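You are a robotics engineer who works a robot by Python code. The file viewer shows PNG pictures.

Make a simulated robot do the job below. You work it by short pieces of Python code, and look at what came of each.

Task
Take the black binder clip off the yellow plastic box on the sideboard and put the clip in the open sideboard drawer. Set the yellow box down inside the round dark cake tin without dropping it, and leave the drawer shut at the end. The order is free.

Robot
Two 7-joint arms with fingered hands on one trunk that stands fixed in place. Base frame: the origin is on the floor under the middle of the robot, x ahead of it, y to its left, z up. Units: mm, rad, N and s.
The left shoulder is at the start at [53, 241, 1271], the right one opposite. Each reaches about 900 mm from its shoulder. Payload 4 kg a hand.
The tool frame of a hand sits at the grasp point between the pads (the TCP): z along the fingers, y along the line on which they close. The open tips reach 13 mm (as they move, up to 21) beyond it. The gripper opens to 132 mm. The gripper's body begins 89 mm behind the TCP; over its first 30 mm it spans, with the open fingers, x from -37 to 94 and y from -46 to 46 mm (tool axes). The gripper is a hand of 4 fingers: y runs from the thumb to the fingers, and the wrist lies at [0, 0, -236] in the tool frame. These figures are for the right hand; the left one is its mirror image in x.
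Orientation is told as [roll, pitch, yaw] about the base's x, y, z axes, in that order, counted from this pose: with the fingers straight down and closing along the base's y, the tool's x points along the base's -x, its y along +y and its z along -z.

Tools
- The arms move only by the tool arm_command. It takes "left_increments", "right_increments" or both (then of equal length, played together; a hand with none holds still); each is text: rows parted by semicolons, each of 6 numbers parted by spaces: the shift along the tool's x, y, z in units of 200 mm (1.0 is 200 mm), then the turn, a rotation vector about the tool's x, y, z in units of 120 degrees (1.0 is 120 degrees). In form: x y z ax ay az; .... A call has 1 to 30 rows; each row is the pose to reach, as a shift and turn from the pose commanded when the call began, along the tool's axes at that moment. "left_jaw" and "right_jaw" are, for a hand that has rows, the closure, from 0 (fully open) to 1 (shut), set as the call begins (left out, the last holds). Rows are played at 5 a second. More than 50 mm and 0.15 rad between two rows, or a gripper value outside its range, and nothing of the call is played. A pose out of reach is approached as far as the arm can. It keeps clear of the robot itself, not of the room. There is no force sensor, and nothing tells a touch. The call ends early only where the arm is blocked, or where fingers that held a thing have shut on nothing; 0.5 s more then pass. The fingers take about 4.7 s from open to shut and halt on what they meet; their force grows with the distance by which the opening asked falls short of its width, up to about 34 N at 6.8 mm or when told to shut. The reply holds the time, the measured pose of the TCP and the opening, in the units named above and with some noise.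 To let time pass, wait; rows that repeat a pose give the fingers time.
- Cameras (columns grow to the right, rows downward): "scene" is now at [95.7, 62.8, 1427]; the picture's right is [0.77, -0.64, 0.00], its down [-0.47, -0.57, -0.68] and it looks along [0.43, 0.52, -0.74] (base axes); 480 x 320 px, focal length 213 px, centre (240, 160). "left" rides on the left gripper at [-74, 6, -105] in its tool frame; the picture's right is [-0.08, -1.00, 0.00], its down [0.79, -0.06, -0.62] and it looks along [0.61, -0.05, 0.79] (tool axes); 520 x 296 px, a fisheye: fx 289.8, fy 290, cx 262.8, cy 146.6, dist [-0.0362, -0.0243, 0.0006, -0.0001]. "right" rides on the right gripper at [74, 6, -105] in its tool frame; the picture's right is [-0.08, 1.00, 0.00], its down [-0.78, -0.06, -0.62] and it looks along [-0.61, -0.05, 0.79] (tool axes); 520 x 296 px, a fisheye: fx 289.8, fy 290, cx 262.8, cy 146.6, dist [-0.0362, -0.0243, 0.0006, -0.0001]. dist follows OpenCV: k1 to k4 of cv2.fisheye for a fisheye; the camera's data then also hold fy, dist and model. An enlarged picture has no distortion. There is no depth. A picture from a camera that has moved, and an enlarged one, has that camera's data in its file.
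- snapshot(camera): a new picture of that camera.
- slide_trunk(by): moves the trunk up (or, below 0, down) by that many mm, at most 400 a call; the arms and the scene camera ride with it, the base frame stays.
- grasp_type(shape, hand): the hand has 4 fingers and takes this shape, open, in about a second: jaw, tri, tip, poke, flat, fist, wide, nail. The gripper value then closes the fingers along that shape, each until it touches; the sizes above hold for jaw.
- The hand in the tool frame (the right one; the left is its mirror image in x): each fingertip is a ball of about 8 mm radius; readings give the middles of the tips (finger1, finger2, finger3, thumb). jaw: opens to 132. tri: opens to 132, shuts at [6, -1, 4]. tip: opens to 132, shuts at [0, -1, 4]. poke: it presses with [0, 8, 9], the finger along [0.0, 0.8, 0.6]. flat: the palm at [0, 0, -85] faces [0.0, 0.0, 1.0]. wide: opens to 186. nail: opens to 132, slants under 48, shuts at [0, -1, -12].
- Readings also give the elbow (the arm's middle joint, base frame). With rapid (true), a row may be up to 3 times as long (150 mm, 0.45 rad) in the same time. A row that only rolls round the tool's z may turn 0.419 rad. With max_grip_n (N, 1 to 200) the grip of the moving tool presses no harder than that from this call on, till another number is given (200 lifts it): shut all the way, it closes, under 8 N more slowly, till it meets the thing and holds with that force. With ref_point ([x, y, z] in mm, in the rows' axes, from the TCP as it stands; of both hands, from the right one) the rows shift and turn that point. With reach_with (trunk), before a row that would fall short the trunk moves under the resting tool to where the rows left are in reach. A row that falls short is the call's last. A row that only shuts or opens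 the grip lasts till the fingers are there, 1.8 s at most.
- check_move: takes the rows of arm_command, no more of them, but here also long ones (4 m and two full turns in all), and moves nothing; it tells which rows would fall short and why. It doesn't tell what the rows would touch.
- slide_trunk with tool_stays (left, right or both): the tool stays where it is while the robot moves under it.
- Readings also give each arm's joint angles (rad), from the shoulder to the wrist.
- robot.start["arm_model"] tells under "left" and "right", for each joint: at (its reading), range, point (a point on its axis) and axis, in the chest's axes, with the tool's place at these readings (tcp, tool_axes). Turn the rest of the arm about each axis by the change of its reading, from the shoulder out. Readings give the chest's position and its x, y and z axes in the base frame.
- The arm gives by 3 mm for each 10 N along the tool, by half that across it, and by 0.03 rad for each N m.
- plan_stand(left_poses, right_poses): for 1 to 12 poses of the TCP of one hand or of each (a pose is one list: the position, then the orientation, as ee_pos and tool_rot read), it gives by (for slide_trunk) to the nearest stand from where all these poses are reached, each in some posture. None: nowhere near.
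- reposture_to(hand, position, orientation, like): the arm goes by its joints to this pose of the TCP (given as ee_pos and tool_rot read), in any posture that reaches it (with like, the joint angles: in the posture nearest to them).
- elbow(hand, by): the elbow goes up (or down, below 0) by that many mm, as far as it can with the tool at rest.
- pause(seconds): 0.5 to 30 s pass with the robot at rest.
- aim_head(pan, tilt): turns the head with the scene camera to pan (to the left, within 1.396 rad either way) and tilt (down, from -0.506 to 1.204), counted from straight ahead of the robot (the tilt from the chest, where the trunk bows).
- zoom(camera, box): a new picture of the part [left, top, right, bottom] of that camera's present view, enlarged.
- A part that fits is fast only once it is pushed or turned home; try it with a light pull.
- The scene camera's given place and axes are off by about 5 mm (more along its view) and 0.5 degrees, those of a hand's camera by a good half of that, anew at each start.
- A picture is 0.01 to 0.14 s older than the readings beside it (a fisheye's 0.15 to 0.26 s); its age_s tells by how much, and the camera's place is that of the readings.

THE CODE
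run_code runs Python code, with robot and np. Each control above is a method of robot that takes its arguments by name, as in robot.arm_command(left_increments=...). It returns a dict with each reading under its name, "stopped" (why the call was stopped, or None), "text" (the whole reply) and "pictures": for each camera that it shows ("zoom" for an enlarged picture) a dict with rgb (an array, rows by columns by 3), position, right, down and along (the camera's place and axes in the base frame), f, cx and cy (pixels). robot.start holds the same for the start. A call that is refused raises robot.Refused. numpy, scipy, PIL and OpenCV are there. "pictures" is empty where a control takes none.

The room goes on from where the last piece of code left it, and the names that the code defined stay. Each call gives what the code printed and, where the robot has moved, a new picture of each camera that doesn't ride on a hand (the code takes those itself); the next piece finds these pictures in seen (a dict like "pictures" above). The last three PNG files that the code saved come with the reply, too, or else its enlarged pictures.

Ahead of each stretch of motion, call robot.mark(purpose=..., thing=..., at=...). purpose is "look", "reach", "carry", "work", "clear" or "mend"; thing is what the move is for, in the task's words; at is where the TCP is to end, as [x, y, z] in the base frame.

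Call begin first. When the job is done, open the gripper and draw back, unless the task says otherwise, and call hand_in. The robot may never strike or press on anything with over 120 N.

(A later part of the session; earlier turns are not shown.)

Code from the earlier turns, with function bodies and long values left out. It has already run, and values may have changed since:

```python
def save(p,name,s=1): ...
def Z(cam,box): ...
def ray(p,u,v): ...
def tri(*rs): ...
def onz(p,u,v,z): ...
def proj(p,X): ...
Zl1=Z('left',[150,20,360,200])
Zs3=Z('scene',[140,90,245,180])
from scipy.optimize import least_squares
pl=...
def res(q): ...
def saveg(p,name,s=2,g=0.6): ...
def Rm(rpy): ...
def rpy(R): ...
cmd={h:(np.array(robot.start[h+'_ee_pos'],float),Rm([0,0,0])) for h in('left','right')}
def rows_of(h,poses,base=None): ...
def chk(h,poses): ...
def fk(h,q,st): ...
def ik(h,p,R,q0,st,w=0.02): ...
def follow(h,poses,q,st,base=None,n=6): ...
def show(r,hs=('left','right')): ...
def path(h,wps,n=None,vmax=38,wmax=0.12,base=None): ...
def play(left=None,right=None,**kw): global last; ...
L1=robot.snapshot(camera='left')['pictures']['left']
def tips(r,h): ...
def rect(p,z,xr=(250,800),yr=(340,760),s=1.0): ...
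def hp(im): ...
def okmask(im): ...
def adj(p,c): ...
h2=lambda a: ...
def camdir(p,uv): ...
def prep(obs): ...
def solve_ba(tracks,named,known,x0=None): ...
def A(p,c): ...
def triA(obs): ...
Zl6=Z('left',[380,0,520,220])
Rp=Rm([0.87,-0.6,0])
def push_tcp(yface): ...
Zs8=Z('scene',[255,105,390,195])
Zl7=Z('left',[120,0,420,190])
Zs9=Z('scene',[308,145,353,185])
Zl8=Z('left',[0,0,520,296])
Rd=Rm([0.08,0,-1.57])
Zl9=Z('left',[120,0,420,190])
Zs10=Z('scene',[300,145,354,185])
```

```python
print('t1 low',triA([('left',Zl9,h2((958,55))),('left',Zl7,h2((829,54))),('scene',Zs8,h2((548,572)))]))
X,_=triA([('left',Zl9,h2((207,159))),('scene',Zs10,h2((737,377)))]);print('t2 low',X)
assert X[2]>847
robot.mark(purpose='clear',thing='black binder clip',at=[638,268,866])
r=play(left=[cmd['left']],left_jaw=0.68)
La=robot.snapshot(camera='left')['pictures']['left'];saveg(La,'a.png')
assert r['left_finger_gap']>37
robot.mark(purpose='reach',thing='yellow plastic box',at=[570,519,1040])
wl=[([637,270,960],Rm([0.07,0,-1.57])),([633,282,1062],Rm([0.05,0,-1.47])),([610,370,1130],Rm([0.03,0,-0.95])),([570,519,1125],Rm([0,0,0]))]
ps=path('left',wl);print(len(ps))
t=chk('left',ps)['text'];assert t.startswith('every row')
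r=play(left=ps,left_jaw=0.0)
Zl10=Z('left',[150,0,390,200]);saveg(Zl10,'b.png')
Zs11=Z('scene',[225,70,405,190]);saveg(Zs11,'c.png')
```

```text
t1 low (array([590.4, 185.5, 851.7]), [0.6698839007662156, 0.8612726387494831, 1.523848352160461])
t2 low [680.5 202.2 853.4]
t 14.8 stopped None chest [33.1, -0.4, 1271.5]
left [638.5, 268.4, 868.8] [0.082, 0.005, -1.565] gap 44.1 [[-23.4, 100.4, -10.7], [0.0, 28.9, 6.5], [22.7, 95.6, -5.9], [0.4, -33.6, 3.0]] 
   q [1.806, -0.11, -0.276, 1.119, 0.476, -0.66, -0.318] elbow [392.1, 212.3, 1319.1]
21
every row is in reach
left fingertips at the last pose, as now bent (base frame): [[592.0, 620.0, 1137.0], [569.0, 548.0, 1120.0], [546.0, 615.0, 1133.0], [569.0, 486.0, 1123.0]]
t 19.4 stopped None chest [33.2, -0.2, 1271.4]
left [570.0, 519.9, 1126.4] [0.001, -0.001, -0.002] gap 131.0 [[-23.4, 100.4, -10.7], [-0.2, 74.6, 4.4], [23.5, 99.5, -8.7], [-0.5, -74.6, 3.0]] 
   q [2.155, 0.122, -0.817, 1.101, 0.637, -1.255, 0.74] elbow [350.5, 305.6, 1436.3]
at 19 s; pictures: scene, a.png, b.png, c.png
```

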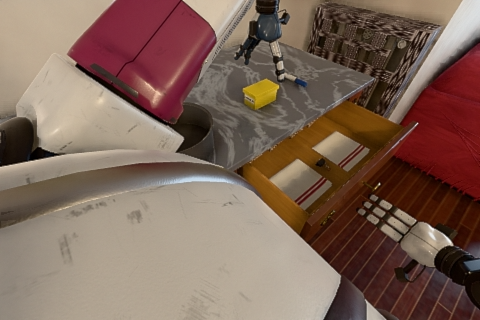

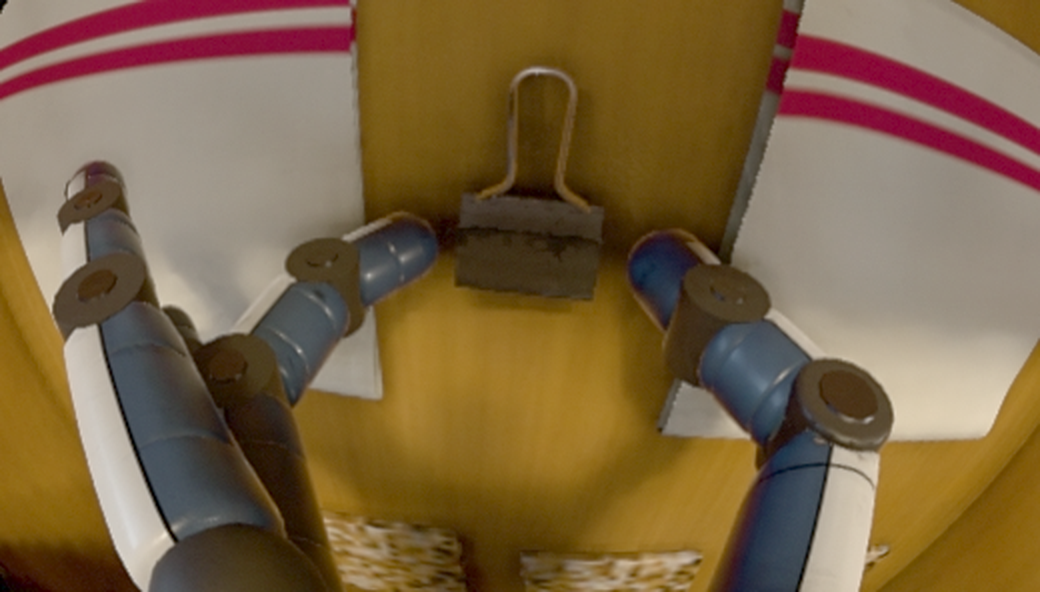

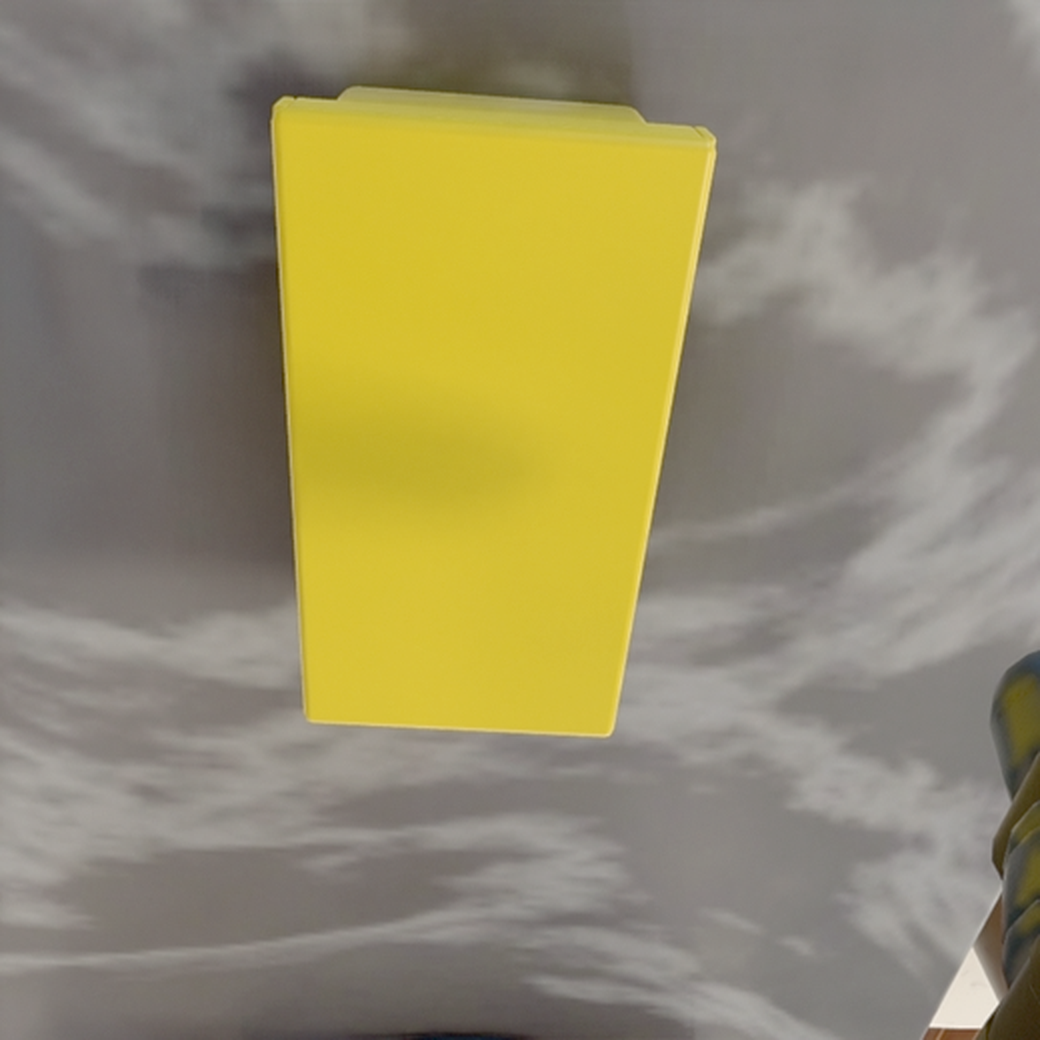

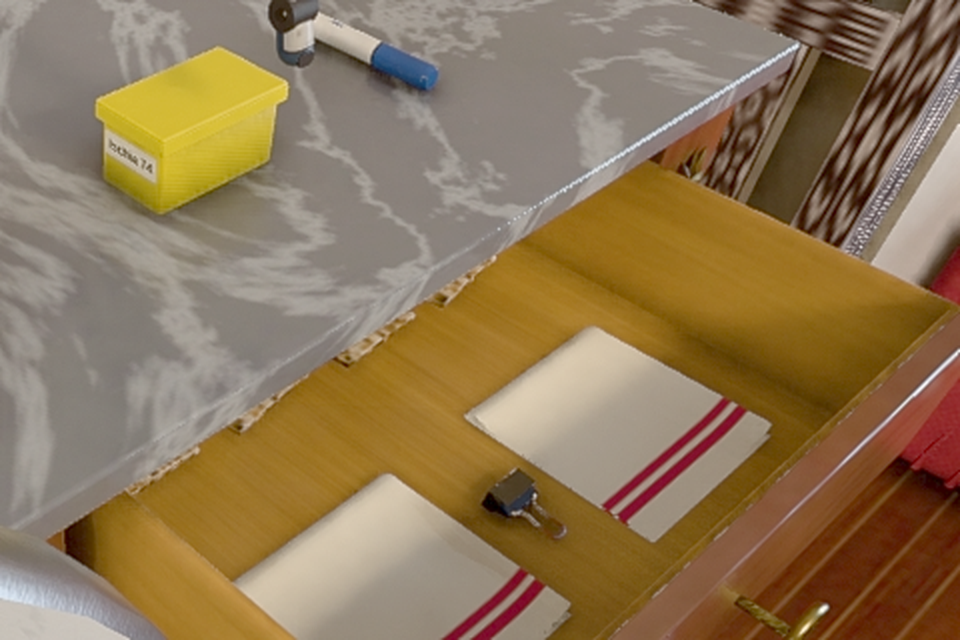

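```python
C=np.array([onz(A(Zl10,'left'),u/2,v/2,1065.5) for u,v in[(271,108),(717,145),(613,738),(303,721)]]);print(C,C.mean(0))
def res(q):
    r=[]
    for P,pts in((A(Zl1,'left'),pl),(A(Zs3,'scene'),[(165,133),(260,95),(380,81),(480,92),(560,124),(610,175),(627,230),(612,290),(560,358),(500,399),(440,427)]),(A(L1,'left'),[(364,552),(390,523),(450,506),(520,503),(590,512),(640,534),(663,565)])):
        for u,v in pts:
            X=onz(P,u/2,v/2,q[2]); r.append(np.hypot(X[0]-q[0],X[1]-q[1])-q[3])
    return r
s=least_squares(res,[240,500,1090,110]);print(s.x,np.array(res(s.x)))
bc=C.mean(0);assert np.linalg.norm(bc[:2]-[570,519])<5
robot.mark(purpose='reach',thing='yellow plastic box',at=[570,519,1045])
r=robot.grasp_type(shape='jaw',hand='left');show(r,['left'])
r=play(left=path('left',[([570,519,1044.5],Rm([0,0,0]))],n=7),left_jaw=0.36,max_grip_n=16)
La=robot.snapshot(camera='left')['pictures']['left'];saveg(La,'a.png')
assert not r['stopped']
r=play(left=[cmd['left']],left_jaw=1.0,max_grip_n=16)
Lb=robot.snapshot(camera='left')['pictures']['left'];saveg(Lb,'b.png')
Zs12=Z('scene',[225,67,297,115]);saveg(Zs12,'c.png')
```

```text
[[ 621.4  554.7 1065.5]
 [ 621.3  491.7 1065.5]
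 [ 513.3  490.6 1065.5]
 [ 513.4  554.3 1065.5]] [ 567.4  522.8 1065.5]
[ 239.6  506.1 1084.8  106.1] [-0.9 -2.3 -1.4 -0.1 -0.7 -0.5 -0.8 -0.8 -0.6 -1.7 -0.7  1.   1.6  0.2
 -0.  -0.7 -0.7 -0.1  2.7  1.4  0.8  0.7  0.   0.7  0.8  1.7  1.3  1.1
 -2.1  0.4  2.4  2.2  0.5 -3.8 -1.5]
t 20.3 stopped None chest [33.3, -0.3, 1271.4]
left [570.1, 519.8, 1126.5] [0.001, -0.001, -0.004] gap 130.8 [[-23.4, 73.5, 6.6], [-0.2, 74.6, 4.4], [22.9, 75.5, 5.3], [-0.5, -74.6, 3.0]] 
   q [2.155, 0.12, -0.817, 1.103, 0.637, -1.253, 0.738] elbow [345.5, 304.7, 1440.5]
t 22.2 stopped None chest [33.3, -0.2, 1271.4]
left [569.6, 520.6, 1044.8] [0.001, -0.001, -0.004] gap 83.1 [[-22.7, 50.1, 5.2], [0.0, 48.6, 5.8], [23.7, 49.4, 5.3], [0.2, -50.7, 4.2]] 
   q [2.053, 0.143, -0.745, 1.152, 0.672, -1.098, 0.714] elbow [362.0, 312.1, 1400.2]
t 24.4 stopped None chest [33.3, -0.3, 1271.4]
left [569.7, 520.4, 1044.8] [0.001, -0.001, -0.004] gap 50.9 [[-23.3, 31.0, 5.1], [0.1, 31.1, 4.7], [23.1, 31.4, 4.9], [0.1, -37.9, 3.3]] 
   q [2.053, 0.143, -0.745, 1.152, 0.672, -1.096, 0.714] elbow [361.4, 309.3, 1403.4]
at 24 s; pictures: scene, a.png, b.png, c.png
```

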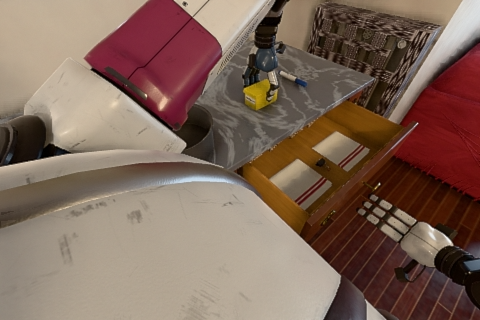

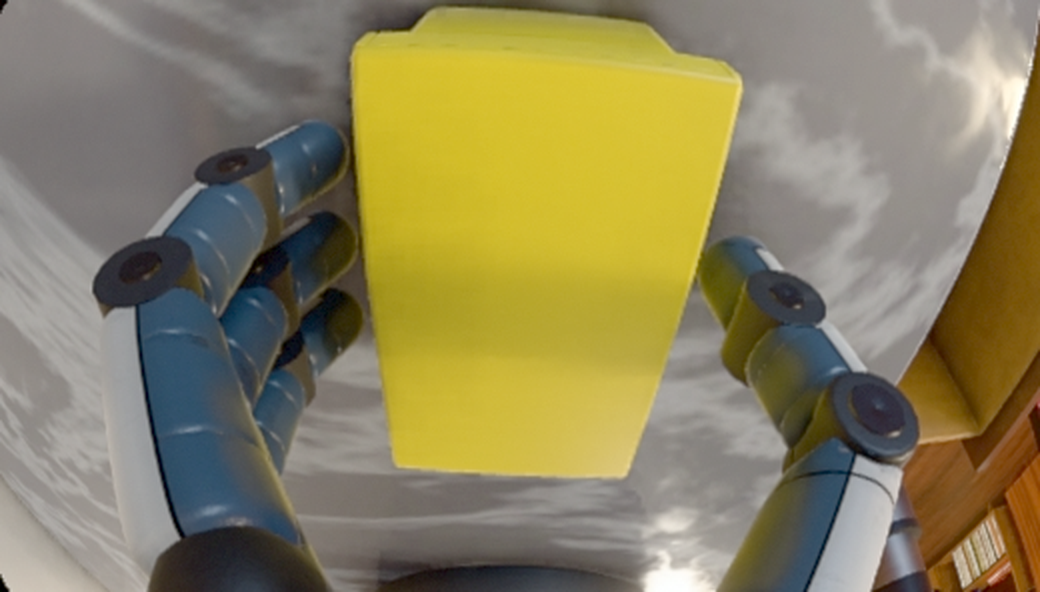

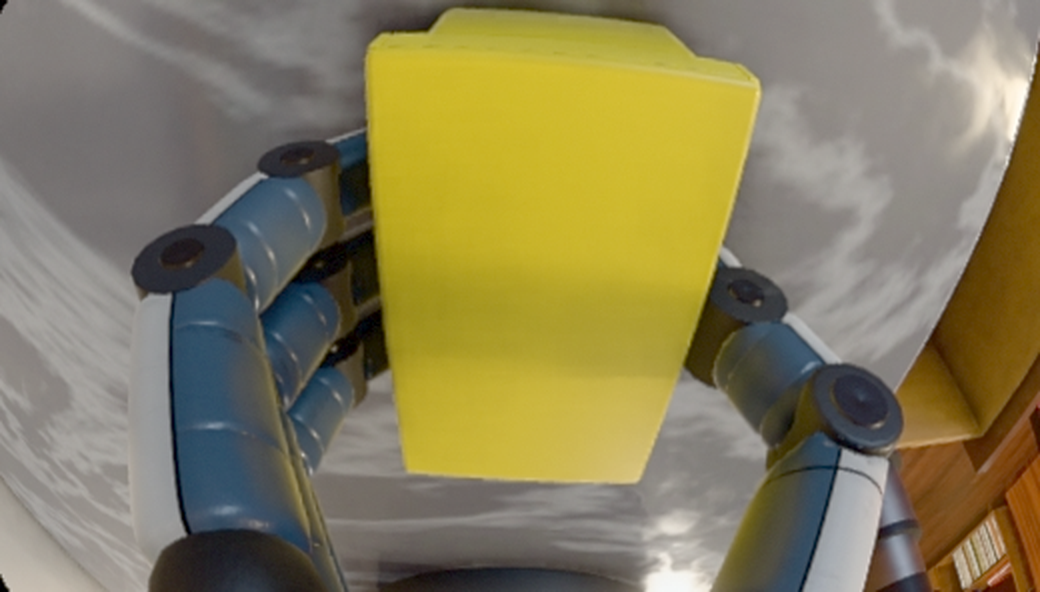

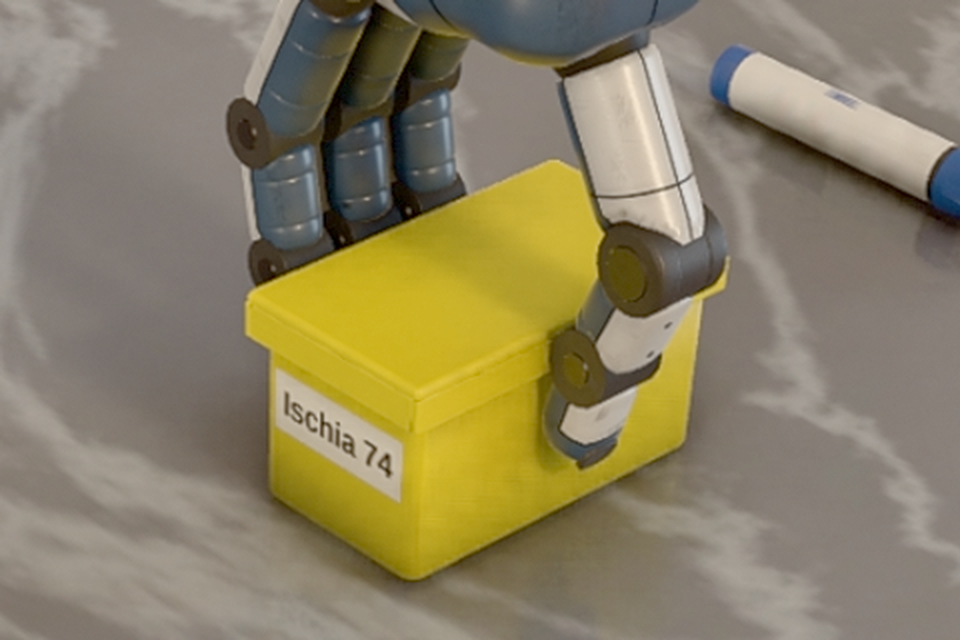

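```python
R00=Rm([0,0,0])
wl=[([562,519,1095],R00),([460,515,1150],R00),([285,509,1156],R00),([243,508,1132],R00),([240,508,1090],R00)]
ps=path('left',wl,vmax=32);print(len(ps),[p.round().tolist() for p,_ in ps])
t=chk('left',ps+[([240,508,1045],R00)])['text'];assert t.startswith('every row')
robot.mark(purpose='carry',thing='yellow plastic box',at=[240,508,1047])
r=play(left=ps)
Lc=robot.snapshot(camera='left')['pictures']['left'];saveg(Lc,'a.png')
Zl11=Z('left',[40,0,480,296]);saveg(Zl11,'b.png',2,0.45)
Zs13=Z('scene',[140,90,245,180]);saveg(Zs13,'c.png')
```

```text
17 [[570.0, 519.0, 1053.0], [568.0, 519.0, 1071.0], [561.0, 519.0, 1097.0], [541.0, 518.0, 1119.0], [514.0, 517.0, 1135.0], [485.0, 516.0, 1145.0], [455.0, 515.0, 1150.0], [424.0, 514.0, 1152.0], [393.0, 513.0, 1154.0], [362.0, 511.0, 1155.0], [331.0, 510.0, 1156.0], [300.0, 509.0, 1156.0], [270.0, 509.0, 1153.0], [245.0, 508.0, 1136.0], [241.0, 508.0, 1113.0], [240.0, 508.0, 1098.0], [240.0, 508.0, 1090.0]]
every row is in reach
left fingertips at the last pose, as now bent (base frame): [[262.0, 539.0, 1040.0], [239.0, 539.0, 1040.0], [216.0, 539.0, 1040.0], [239.0, 470.0, 1042.0]]
t 28.2 stopped None chest [33.5, 0.0, 1271.1]
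left [238.9, 507.3, 1089.8] [-0.001, 0.001, -0.004] gap 50.9 [[-23.3, 31.0, 5.1], [0.1, 31.1, 4.7], [23.1, 31.4, 4.9], [0.1, -37.9, 3.3]] 
   q [2.733, 0.124, -1.035, 2.285, 0.538, -0.602, 0.096] elbow [202.6, 309.8, 1572.7]
at 28 s; pictures: scene, a.png, b.png, c.png
```

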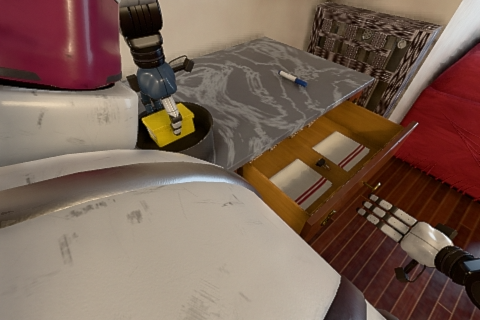

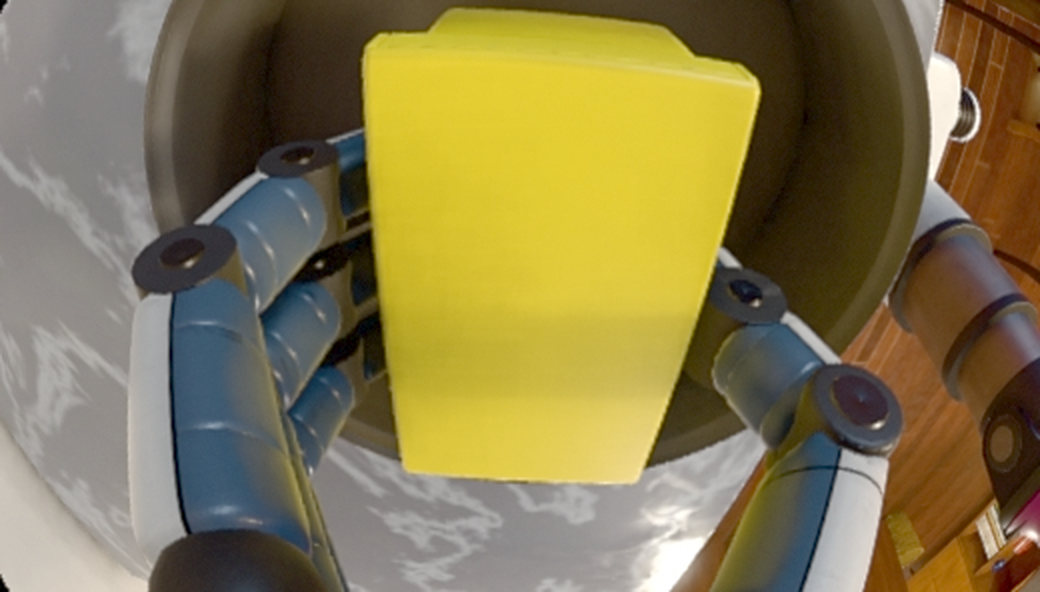

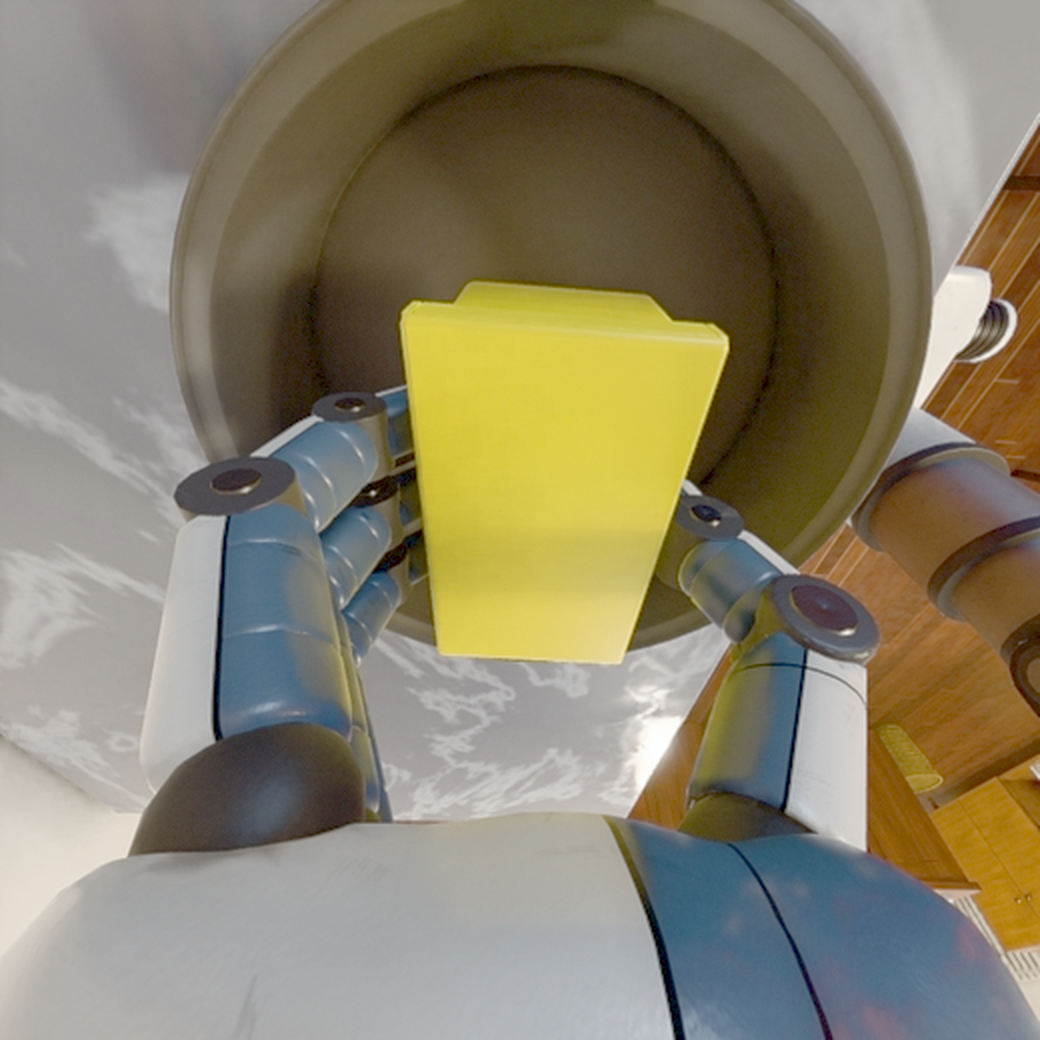

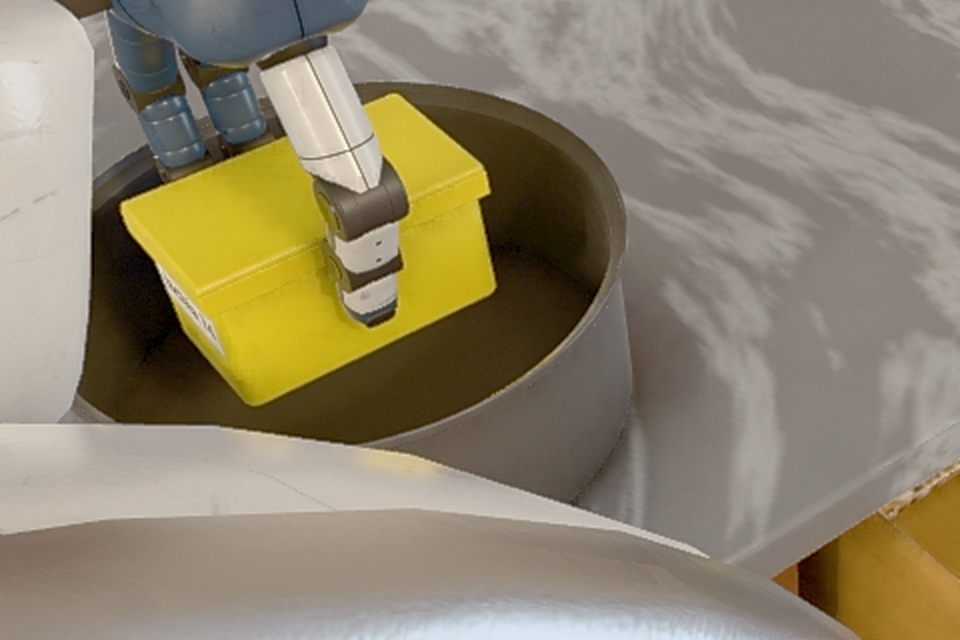

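```python
def fitc(sets,z0):
    def res(q):
        r=[]
        for P,pts in sets:
            for u,v in pts:
                X=onz(P,u/2,v/2,q[2]); r.append(np.hypot(X[0]-q[0],X[1]-q[1])-q[3])
        return r
    s=least_squares(res,[240,500,z0,100]);print(s.x,np.array(res(s.x)));return s.x
fitc([(A(Zl11,'left'),[(312,320),(330,215),(400,122),(470,80),(550,66),(640,85),(720,145),(770,240),(776,340),(750,420),(715,470)]),(A(Zl1,'left'),[(215,530),(240,610),(300,680),(380,725),(500,738),(620,695),(700,610)]),(A(Zs3,'scene'),[(240,280),(320,248),(420,236),(480,240)]),(A(Zs13,'scene'),[(145,358),(530,252),(590,285)])],1015)
fitc([(A(Zl11,'left'),[(170,290),(190,180),(250,65),(320,0),(800,0),(880,90),(930,250),(915,400),(860,505),(690,638),(380,630),(195,440)]),(A(Zl1,'left'),pl),(A(Zs3,'scene'),[(165,133),(260,95),(380,81),(480,92),(560,124),(610,175),(627,230),(612,290),(560,358),(500,399),(440,427)])],1085)
```

```text
[ 240.3  505.2 1013.6   99.6] [-2.8 -1.3 -0.5  0.3  0.7  1.   0.8  0.3 -0.2 -0.8 -1.4 -0.8  1.   2.3
  3.4  1.6 -1.6 -1.7 -1.2 -0.2 -0.9 -0.  -1.6  1.2  2.1]
[ 240.2  505.3 1085.3  105.7] [-1.6 -0.7  0.4  0.6  1.5  1.3  0.  -0.3 -1.  -1.  -3.2 -2.1  0.1 -1.4
 -0.7  0.3 -0.6 -0.7 -1.1 -1.3 -1.1 -2.1 -0.9  1.1  2.   0.9  0.9  0.3
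  0.4  0.5  2.9  1.3  0.5  0.2 -0.4  0.3  0.5  1.6  1.4  1.3]
at 28 s; pictures: none, as the robot has not moved
```

```python
ps=[(np.array([240.5,508,z]),R00) for z in(1085,1075,1064,1055,1050,1047,1045.5)]
r=play(left=ps)
Ld=robot.snapshot(camera='left')['pictures']['left'];saveg(Ld,'a.png')
Zs14=Z('scene',[130,90,235,170]);saveg(Zs14,'c.png')
```

```text
t 29.9 stopped None chest [33.0, -0.7, 1271.2]
left [240.1, 509.9, 1048.0] [0.007, -0.001, -0.004] gap 50.9 [[-23.3, 31.0, 5.1], [0.1, 31.1, 4.7], [22.9, 29.8, 4.6], [0.1, -37.9, 3.3]] 
   q [2.697, 0.239, -0.967, 2.299, 0.578, -0.45, 0.07] elbow [212.2, 346.6, 1558.5]
at 30 s; pictures: scene, a.png, c.png
```

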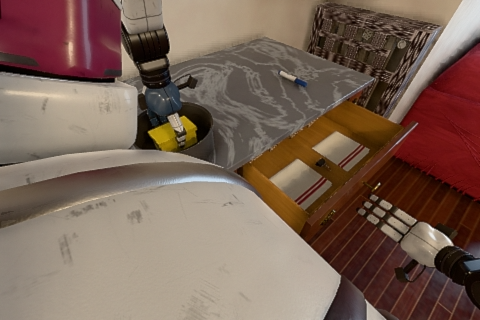

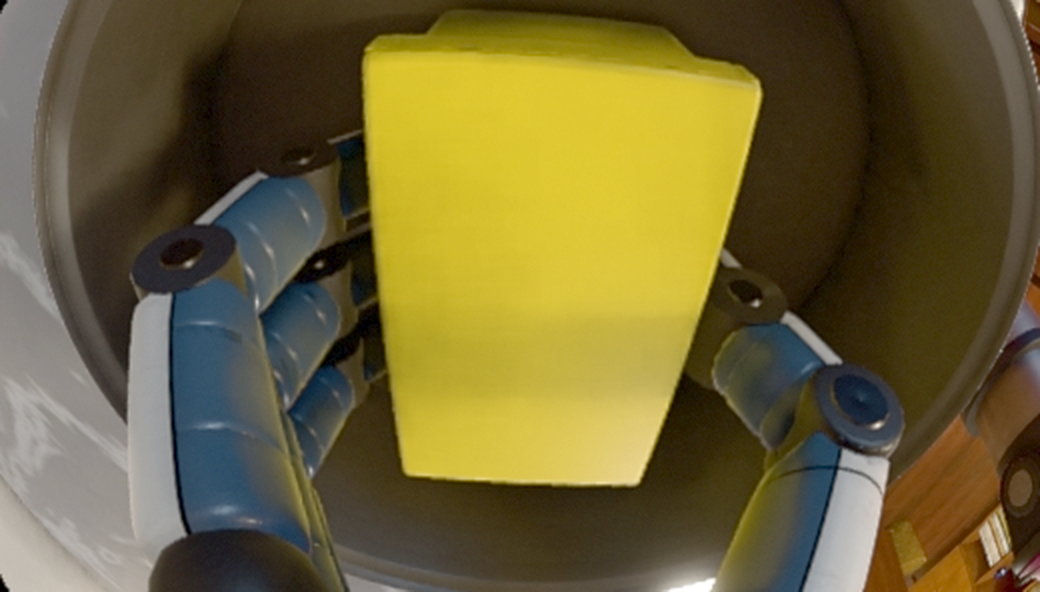

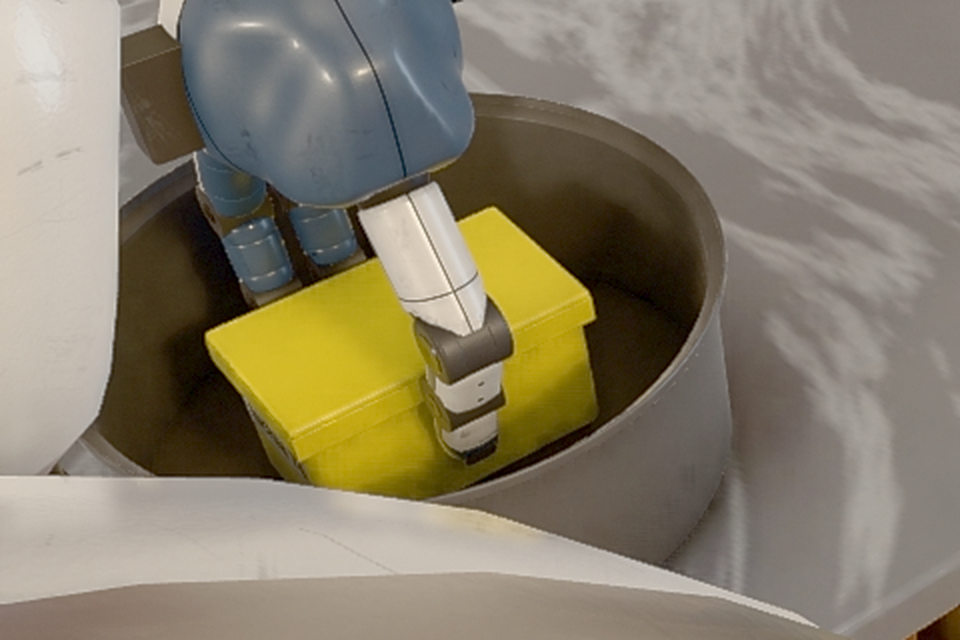

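```python
robot.mark(purpose='clear',thing='yellow plastic box',at=[260,508,1200])
r=play(left=[cmd['left']],left_jaw=0.36)
Ld=robot.snapshot(camera='left')['pictures']['left'];saveg(Ld,'a.png')
assert r['left_finger_gap']>76
r=play(left=path('left',[([241,508,1120],R00),([260,508,1200],R00)],n=9),left_jaw=0.0)
Le=robot.snapshot(camera='left')['pictures']['left'];saveg(Le,'b.png')
Zs15=Z('scene',[215,80,425,260]);saveg(Zs15,'c.png')
```

```text
t 31.3 stopped None chest [33.3, -0.3, 1271.1]
left [240.4, 509.2, 1046.9] [0.001, -0.001, -0.005] gap 81.2 [[-23.6, 50.2, 5.8], [0.2, 50.4, 5.4], [24.3, 50.4, 4.9], [0.3, -52.2, 3.2]] 
   q [2.695, 0.246, -0.965, 2.299, 0.578, -0.449, 0.068] elbow [213.0, 348.0, 1555.7]
t 33.6 stopped None chest [32.5, 0.2, 1270.0]
left [258.6, 508.1, 1201.8] [0.003, -0.001, -0.005] gap 132.1 [[-23.4, 73.9, 5.3], [0.1, 73.8, 6.4], [22.9, 74.2, 4.9], [-0.8, -76.1, 3.1]] 
   q [2.744, -0.113, -1.171, 2.121, 0.497, -1.012, 0.154] elbow [199.1, 226.4, 1581.6]
at 34 s; pictures: scene, a.png, b.png, c.png
```

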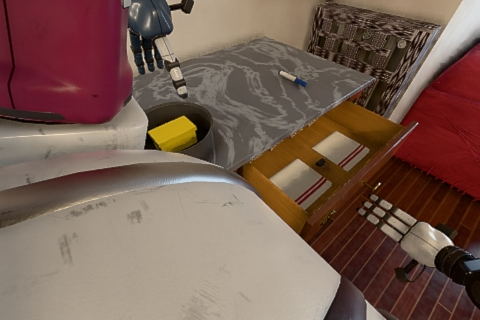

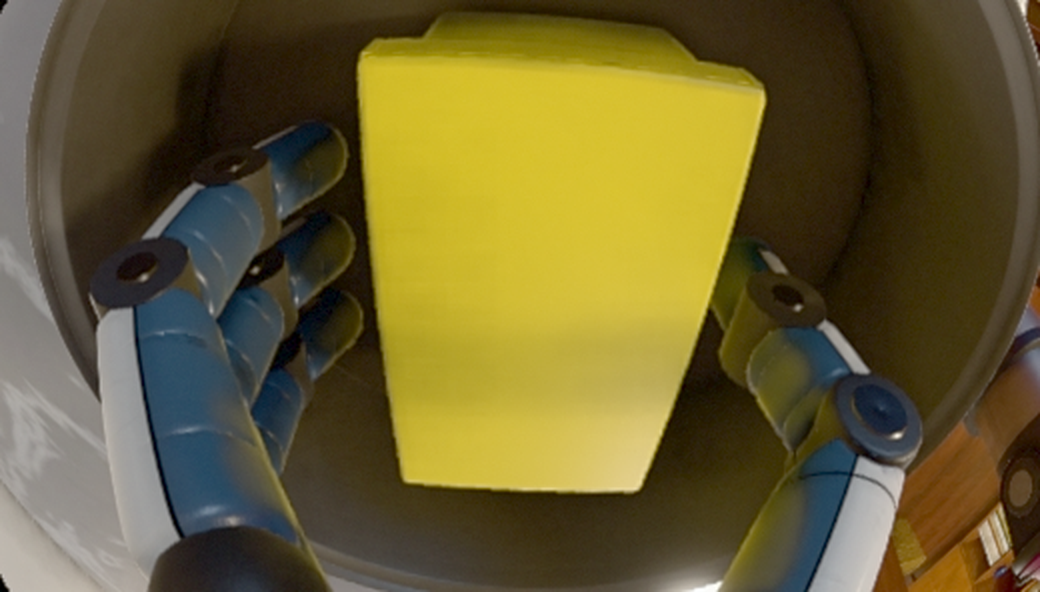

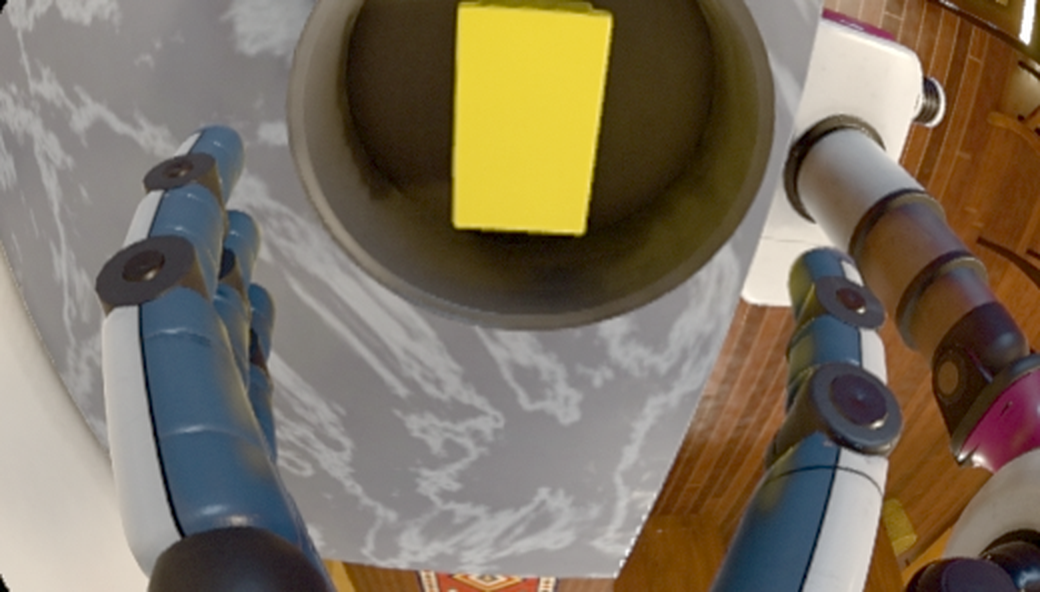

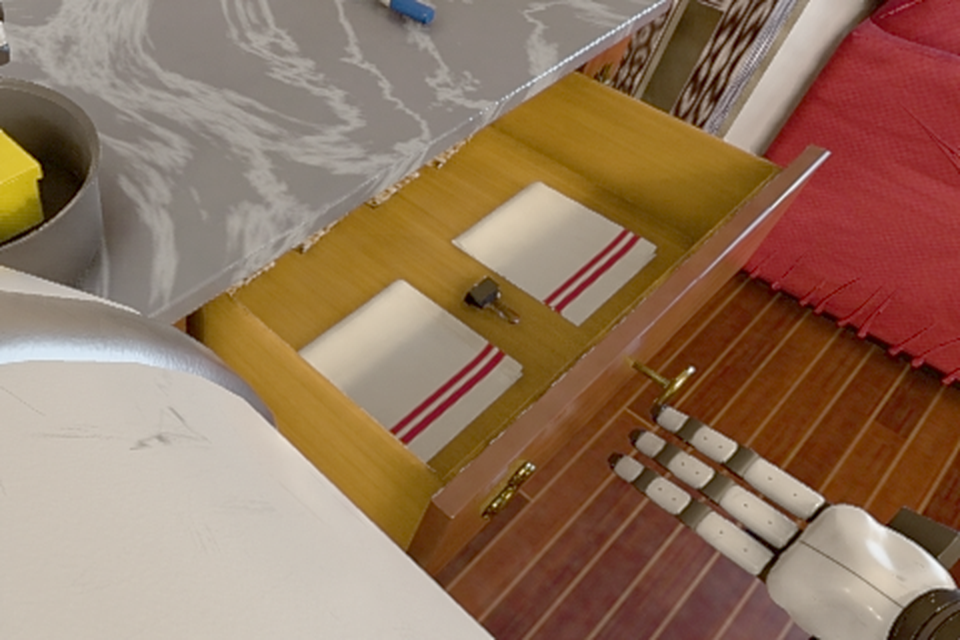

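```python
ys=[94,105,113,120,129,142,159,178,197,216,235,254,272,289,304,316,324,329]
ps=[(push_tcp(y),Rp) for y in ys]
t=chk('right',ps+[(push_tcp(350),Rp),(push_tcp(368),Rp)])['text'];assert t.startswith('every row')
robot.mark(purpose='work',thing='sideboard drawer',at=push_tcp(350).round().tolist())
r=play(right=ps);print(cmd['right'][0],tips(r,'right'))
R3=robot.snapshot(camera='right')['pictures']['right'];saveg(R3,'a.png')
Zr6=Z('right',[0,0,520,296]);saveg(Zr6,'b.png')
Zs16=Z('scene',[215,70,395,200]);saveg(Zs16,'c.png')
```

```text
right hand would fall short: row 20 (row 20: the arm would meet the robot's body; short by 9.0 mm and 0.0 rad; the last pose is in reach with the trunk moved by -200.0 mm; with reach_with the robot looks for a place from which the rows are in reach)
right fingertips at the last pose, as now bent (base frame): [[515.0, 361.0, 925.0], [534.0, 361.0, 938.0], [553.0, 361.0, 951.0], [598.0, 264.0, 844.0]]
Traceback (most recent call last):
  File "code27", line 4, in <module>
    t=chk('right',ps+[(push_tcp(350),Rp),(push_tcp(368),Rp)])['text'];assert t.startswith('every row')
                                                                             ~~~~~~~~~~~~^^^^^^^^^^^^^
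AssertionError
at 34 s; pictures: scene
```

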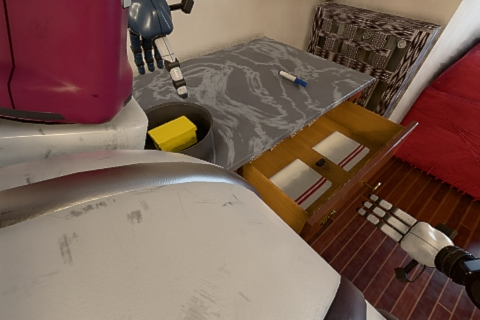

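```python
def push_pose(y,e,x,z):
    Rq=Rm(e);return (np.array([x,y-8,z])-Rq@np.array([0,74,5.]),Rq)
def push_path(ys,e,x,z):
    out=[]
    for y in ys:
        a=np.clip((y-84)/32,0,1);b=np.clip((y-84)/200,0,1)
        out.append(push_pose(y,np.array([0.87,-0.6,0])*(1-b)+np.array(e)*b,535*(1-a)+x*a,938*(1-a)+z*a))
    return out
for e,x,z in(([0.87,-0.6,0],520,944),([0.75,-0.6,0],535,938),([0.75,-0.6,0],525,942),([0.7,-0.7,0],525,942)):
    print(e,x,z);chk('right',push_path(ys+[340,350,360,370,380,390],e,x,z))
Zr7=Z('right',[0,0,520,296]);saveg(Zr7,'b.png')
Zs17=Z('scene',[335,75,383,107]);saveg(Zs17,'c.png')
```

```text
[0.87, -0.6, 0] 520 944
right hand would fall short: row 23, 24 (row 23: the arm would meet the robot's body; short by 10.0 mm and 0.0 rad; the last pose is in reach with the trunk moved by -50.0 mm; with reach_with the robot looks for a place from which the rows are in reach)
right fingertips at the last pose, as now bent (base frame): [[500.0, 383.0, 931.0], [519.0, 383.0, 944.0], [538.0, 383.0, 957.0], [583.0, 286.0, 850.0]]
[0.75, -0.6, 0] 535 938
right hand would fall short: row 21, 22, 23, 24 (row 21: the arm would meet the robot's body; short by 10.0 mm and 0.0 rad; the last pose is in reach with the trunk moved by -200.0 mm; with reach_with the robot looks for a place from which the rows are in reach)
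right fingertips at the last pose, as now bent (base frame): [[515.0, 383.0, 925.0], [534.0, 383.0, 938.0], [553.0, 383.0, 951.0], [591.0, 274.0, 854.0]]
[0.75, -0.6, 0] 525 942
right hand would fall short: row 22, 23, 24 (row 22: the arm would meet the robot's body; short by 10.0 mm and 0.0 rad; no clear posture reaches the last pose from here; with reach_with the robot looks for a place from which the rows are in reach)
right fingertips at the last pose, as now bent (base frame): [[505.0, 383.0, 929.0], [524.0, 383.0, 942.0], [543.0, 383.0, 955.0], [581.0, 274.0, 858.0]]
[0.7, -0.7, 0] 525 942
right hand would fall short: row 23, 24 (row 23: the arm would meet the robot's body; short by 10.0 mm and 0.0 rad; the last pose is in reach with the trunk moved by -50.0 mm; with reach_with the robot looks for a place from which the rows are in reach)
right fingertips at the last pose, as now bent (base frame): [[506.0, 383.0, 927.0], [524.0, 383.0, 942.0], [541.0, 383.0, 956.0], [585.0, 269.0, 869.0]]
at 34 s; pictures: scene, b.png, c.png
```

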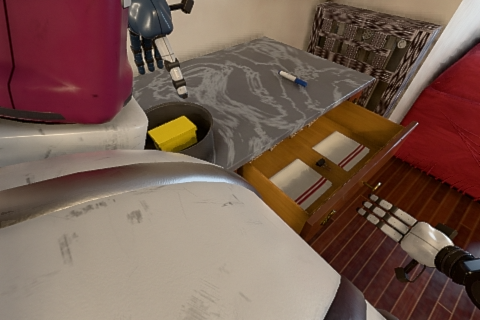

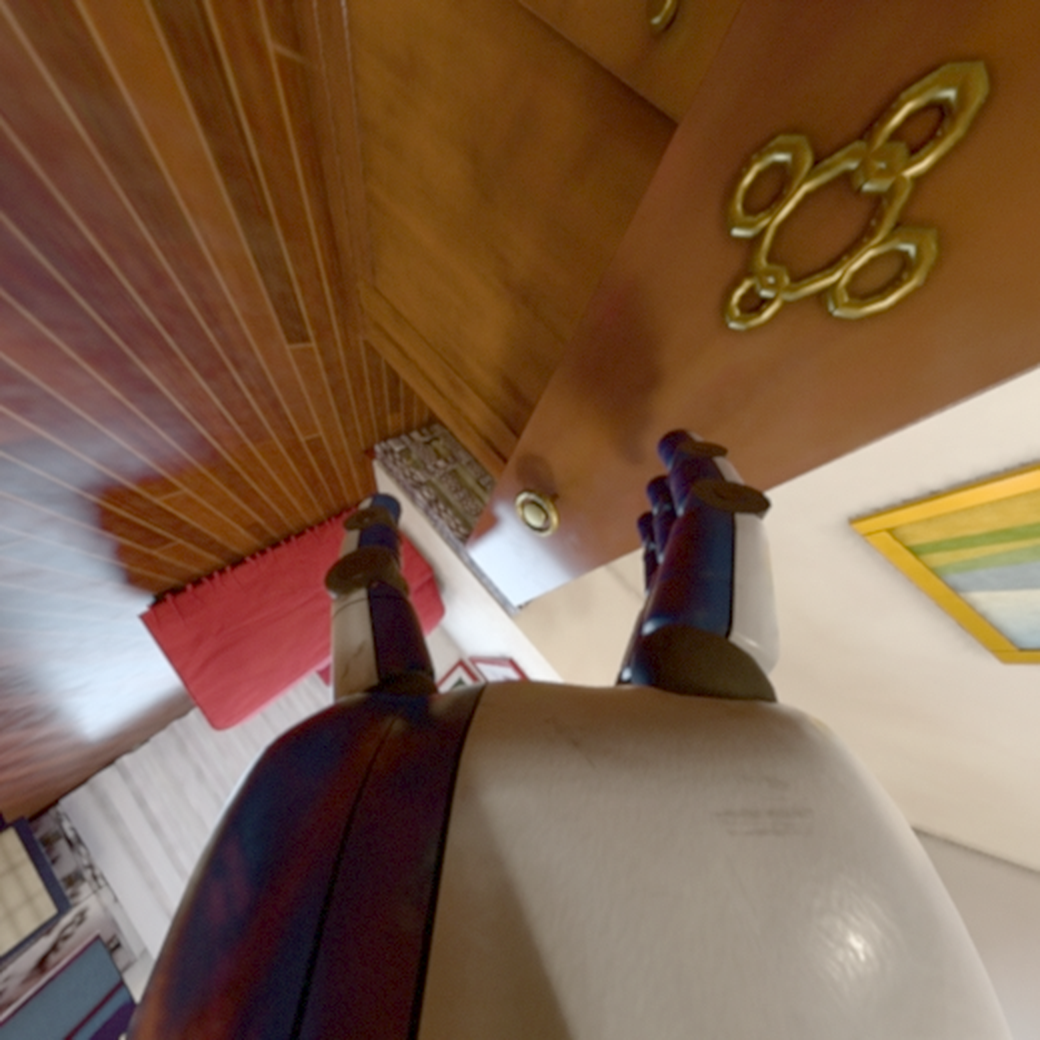

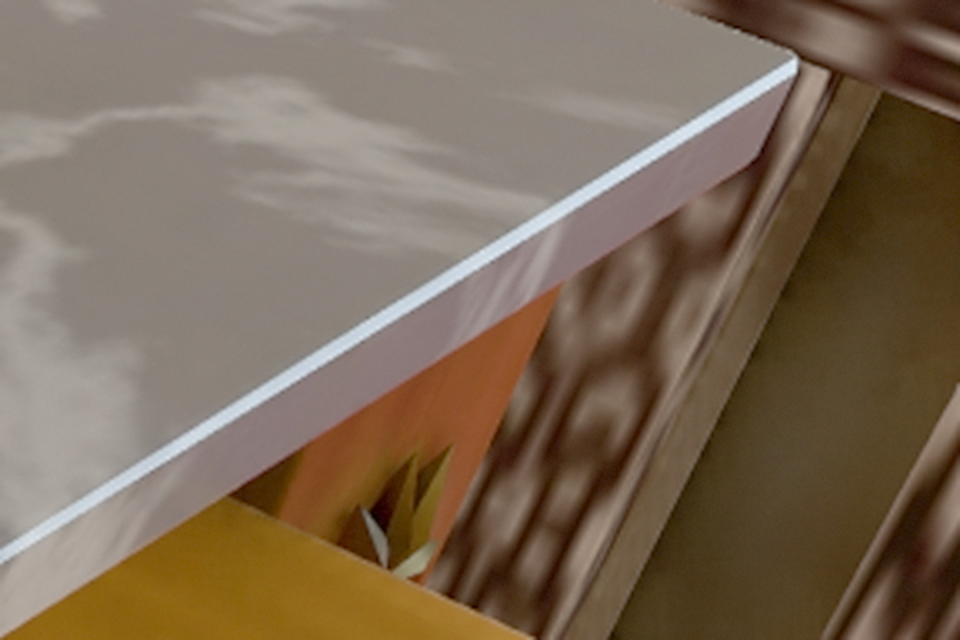

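```python
Zr8=Z('right',[100,0,310,150]);saveg(Zr8,'a.png')
Zr9=Z('right',[130,0,520,20]);saveg(Zr9,'b.png')
def vplane(p,c,uv1,uv2):
    P=A(p,c);o,d1=ray(P,*h2(uv1));_,d2=ray(P,*h2(uv2));return o,d1,d2
for y in(350,370,390,410):
    o,d1,d2=vplane(Zs17,'scene',(558,290),(425,580))
    print(y,[o+d*(y-o[1])/d[1] for d in(d1,d2)])
print('slab corner',onz(A(Zs17,'scene'),798/2,62/2,1011))
o,d=ray(A(Zs17,'scene'),758/2,158/2);print(o+d*(347-o[1])/d[1])
Zl12=Z('left',[340,100,520,296]);saveg(Zl12,'c.png')
```

```text
350 [array([981.6, 350. , 981. ]), array([981.5, 350. , 914. ])]
370 [array([1042.9,  370. ,  950.4]), array([1042.8,  370. ,  878.8])]
390 [array([1104.1,  390. ,  919.8]), array([1104. ,  390. ,  843.5])]
410 [array([1165.4,  410. ,  889.3]), array([1165.3,  410. ,  808.3])]
slab corner [1042.4  345.5 1011. ]
[1051.3  347.   986.9]
at 34 s; pictures: a.png, b.png, c.png
```

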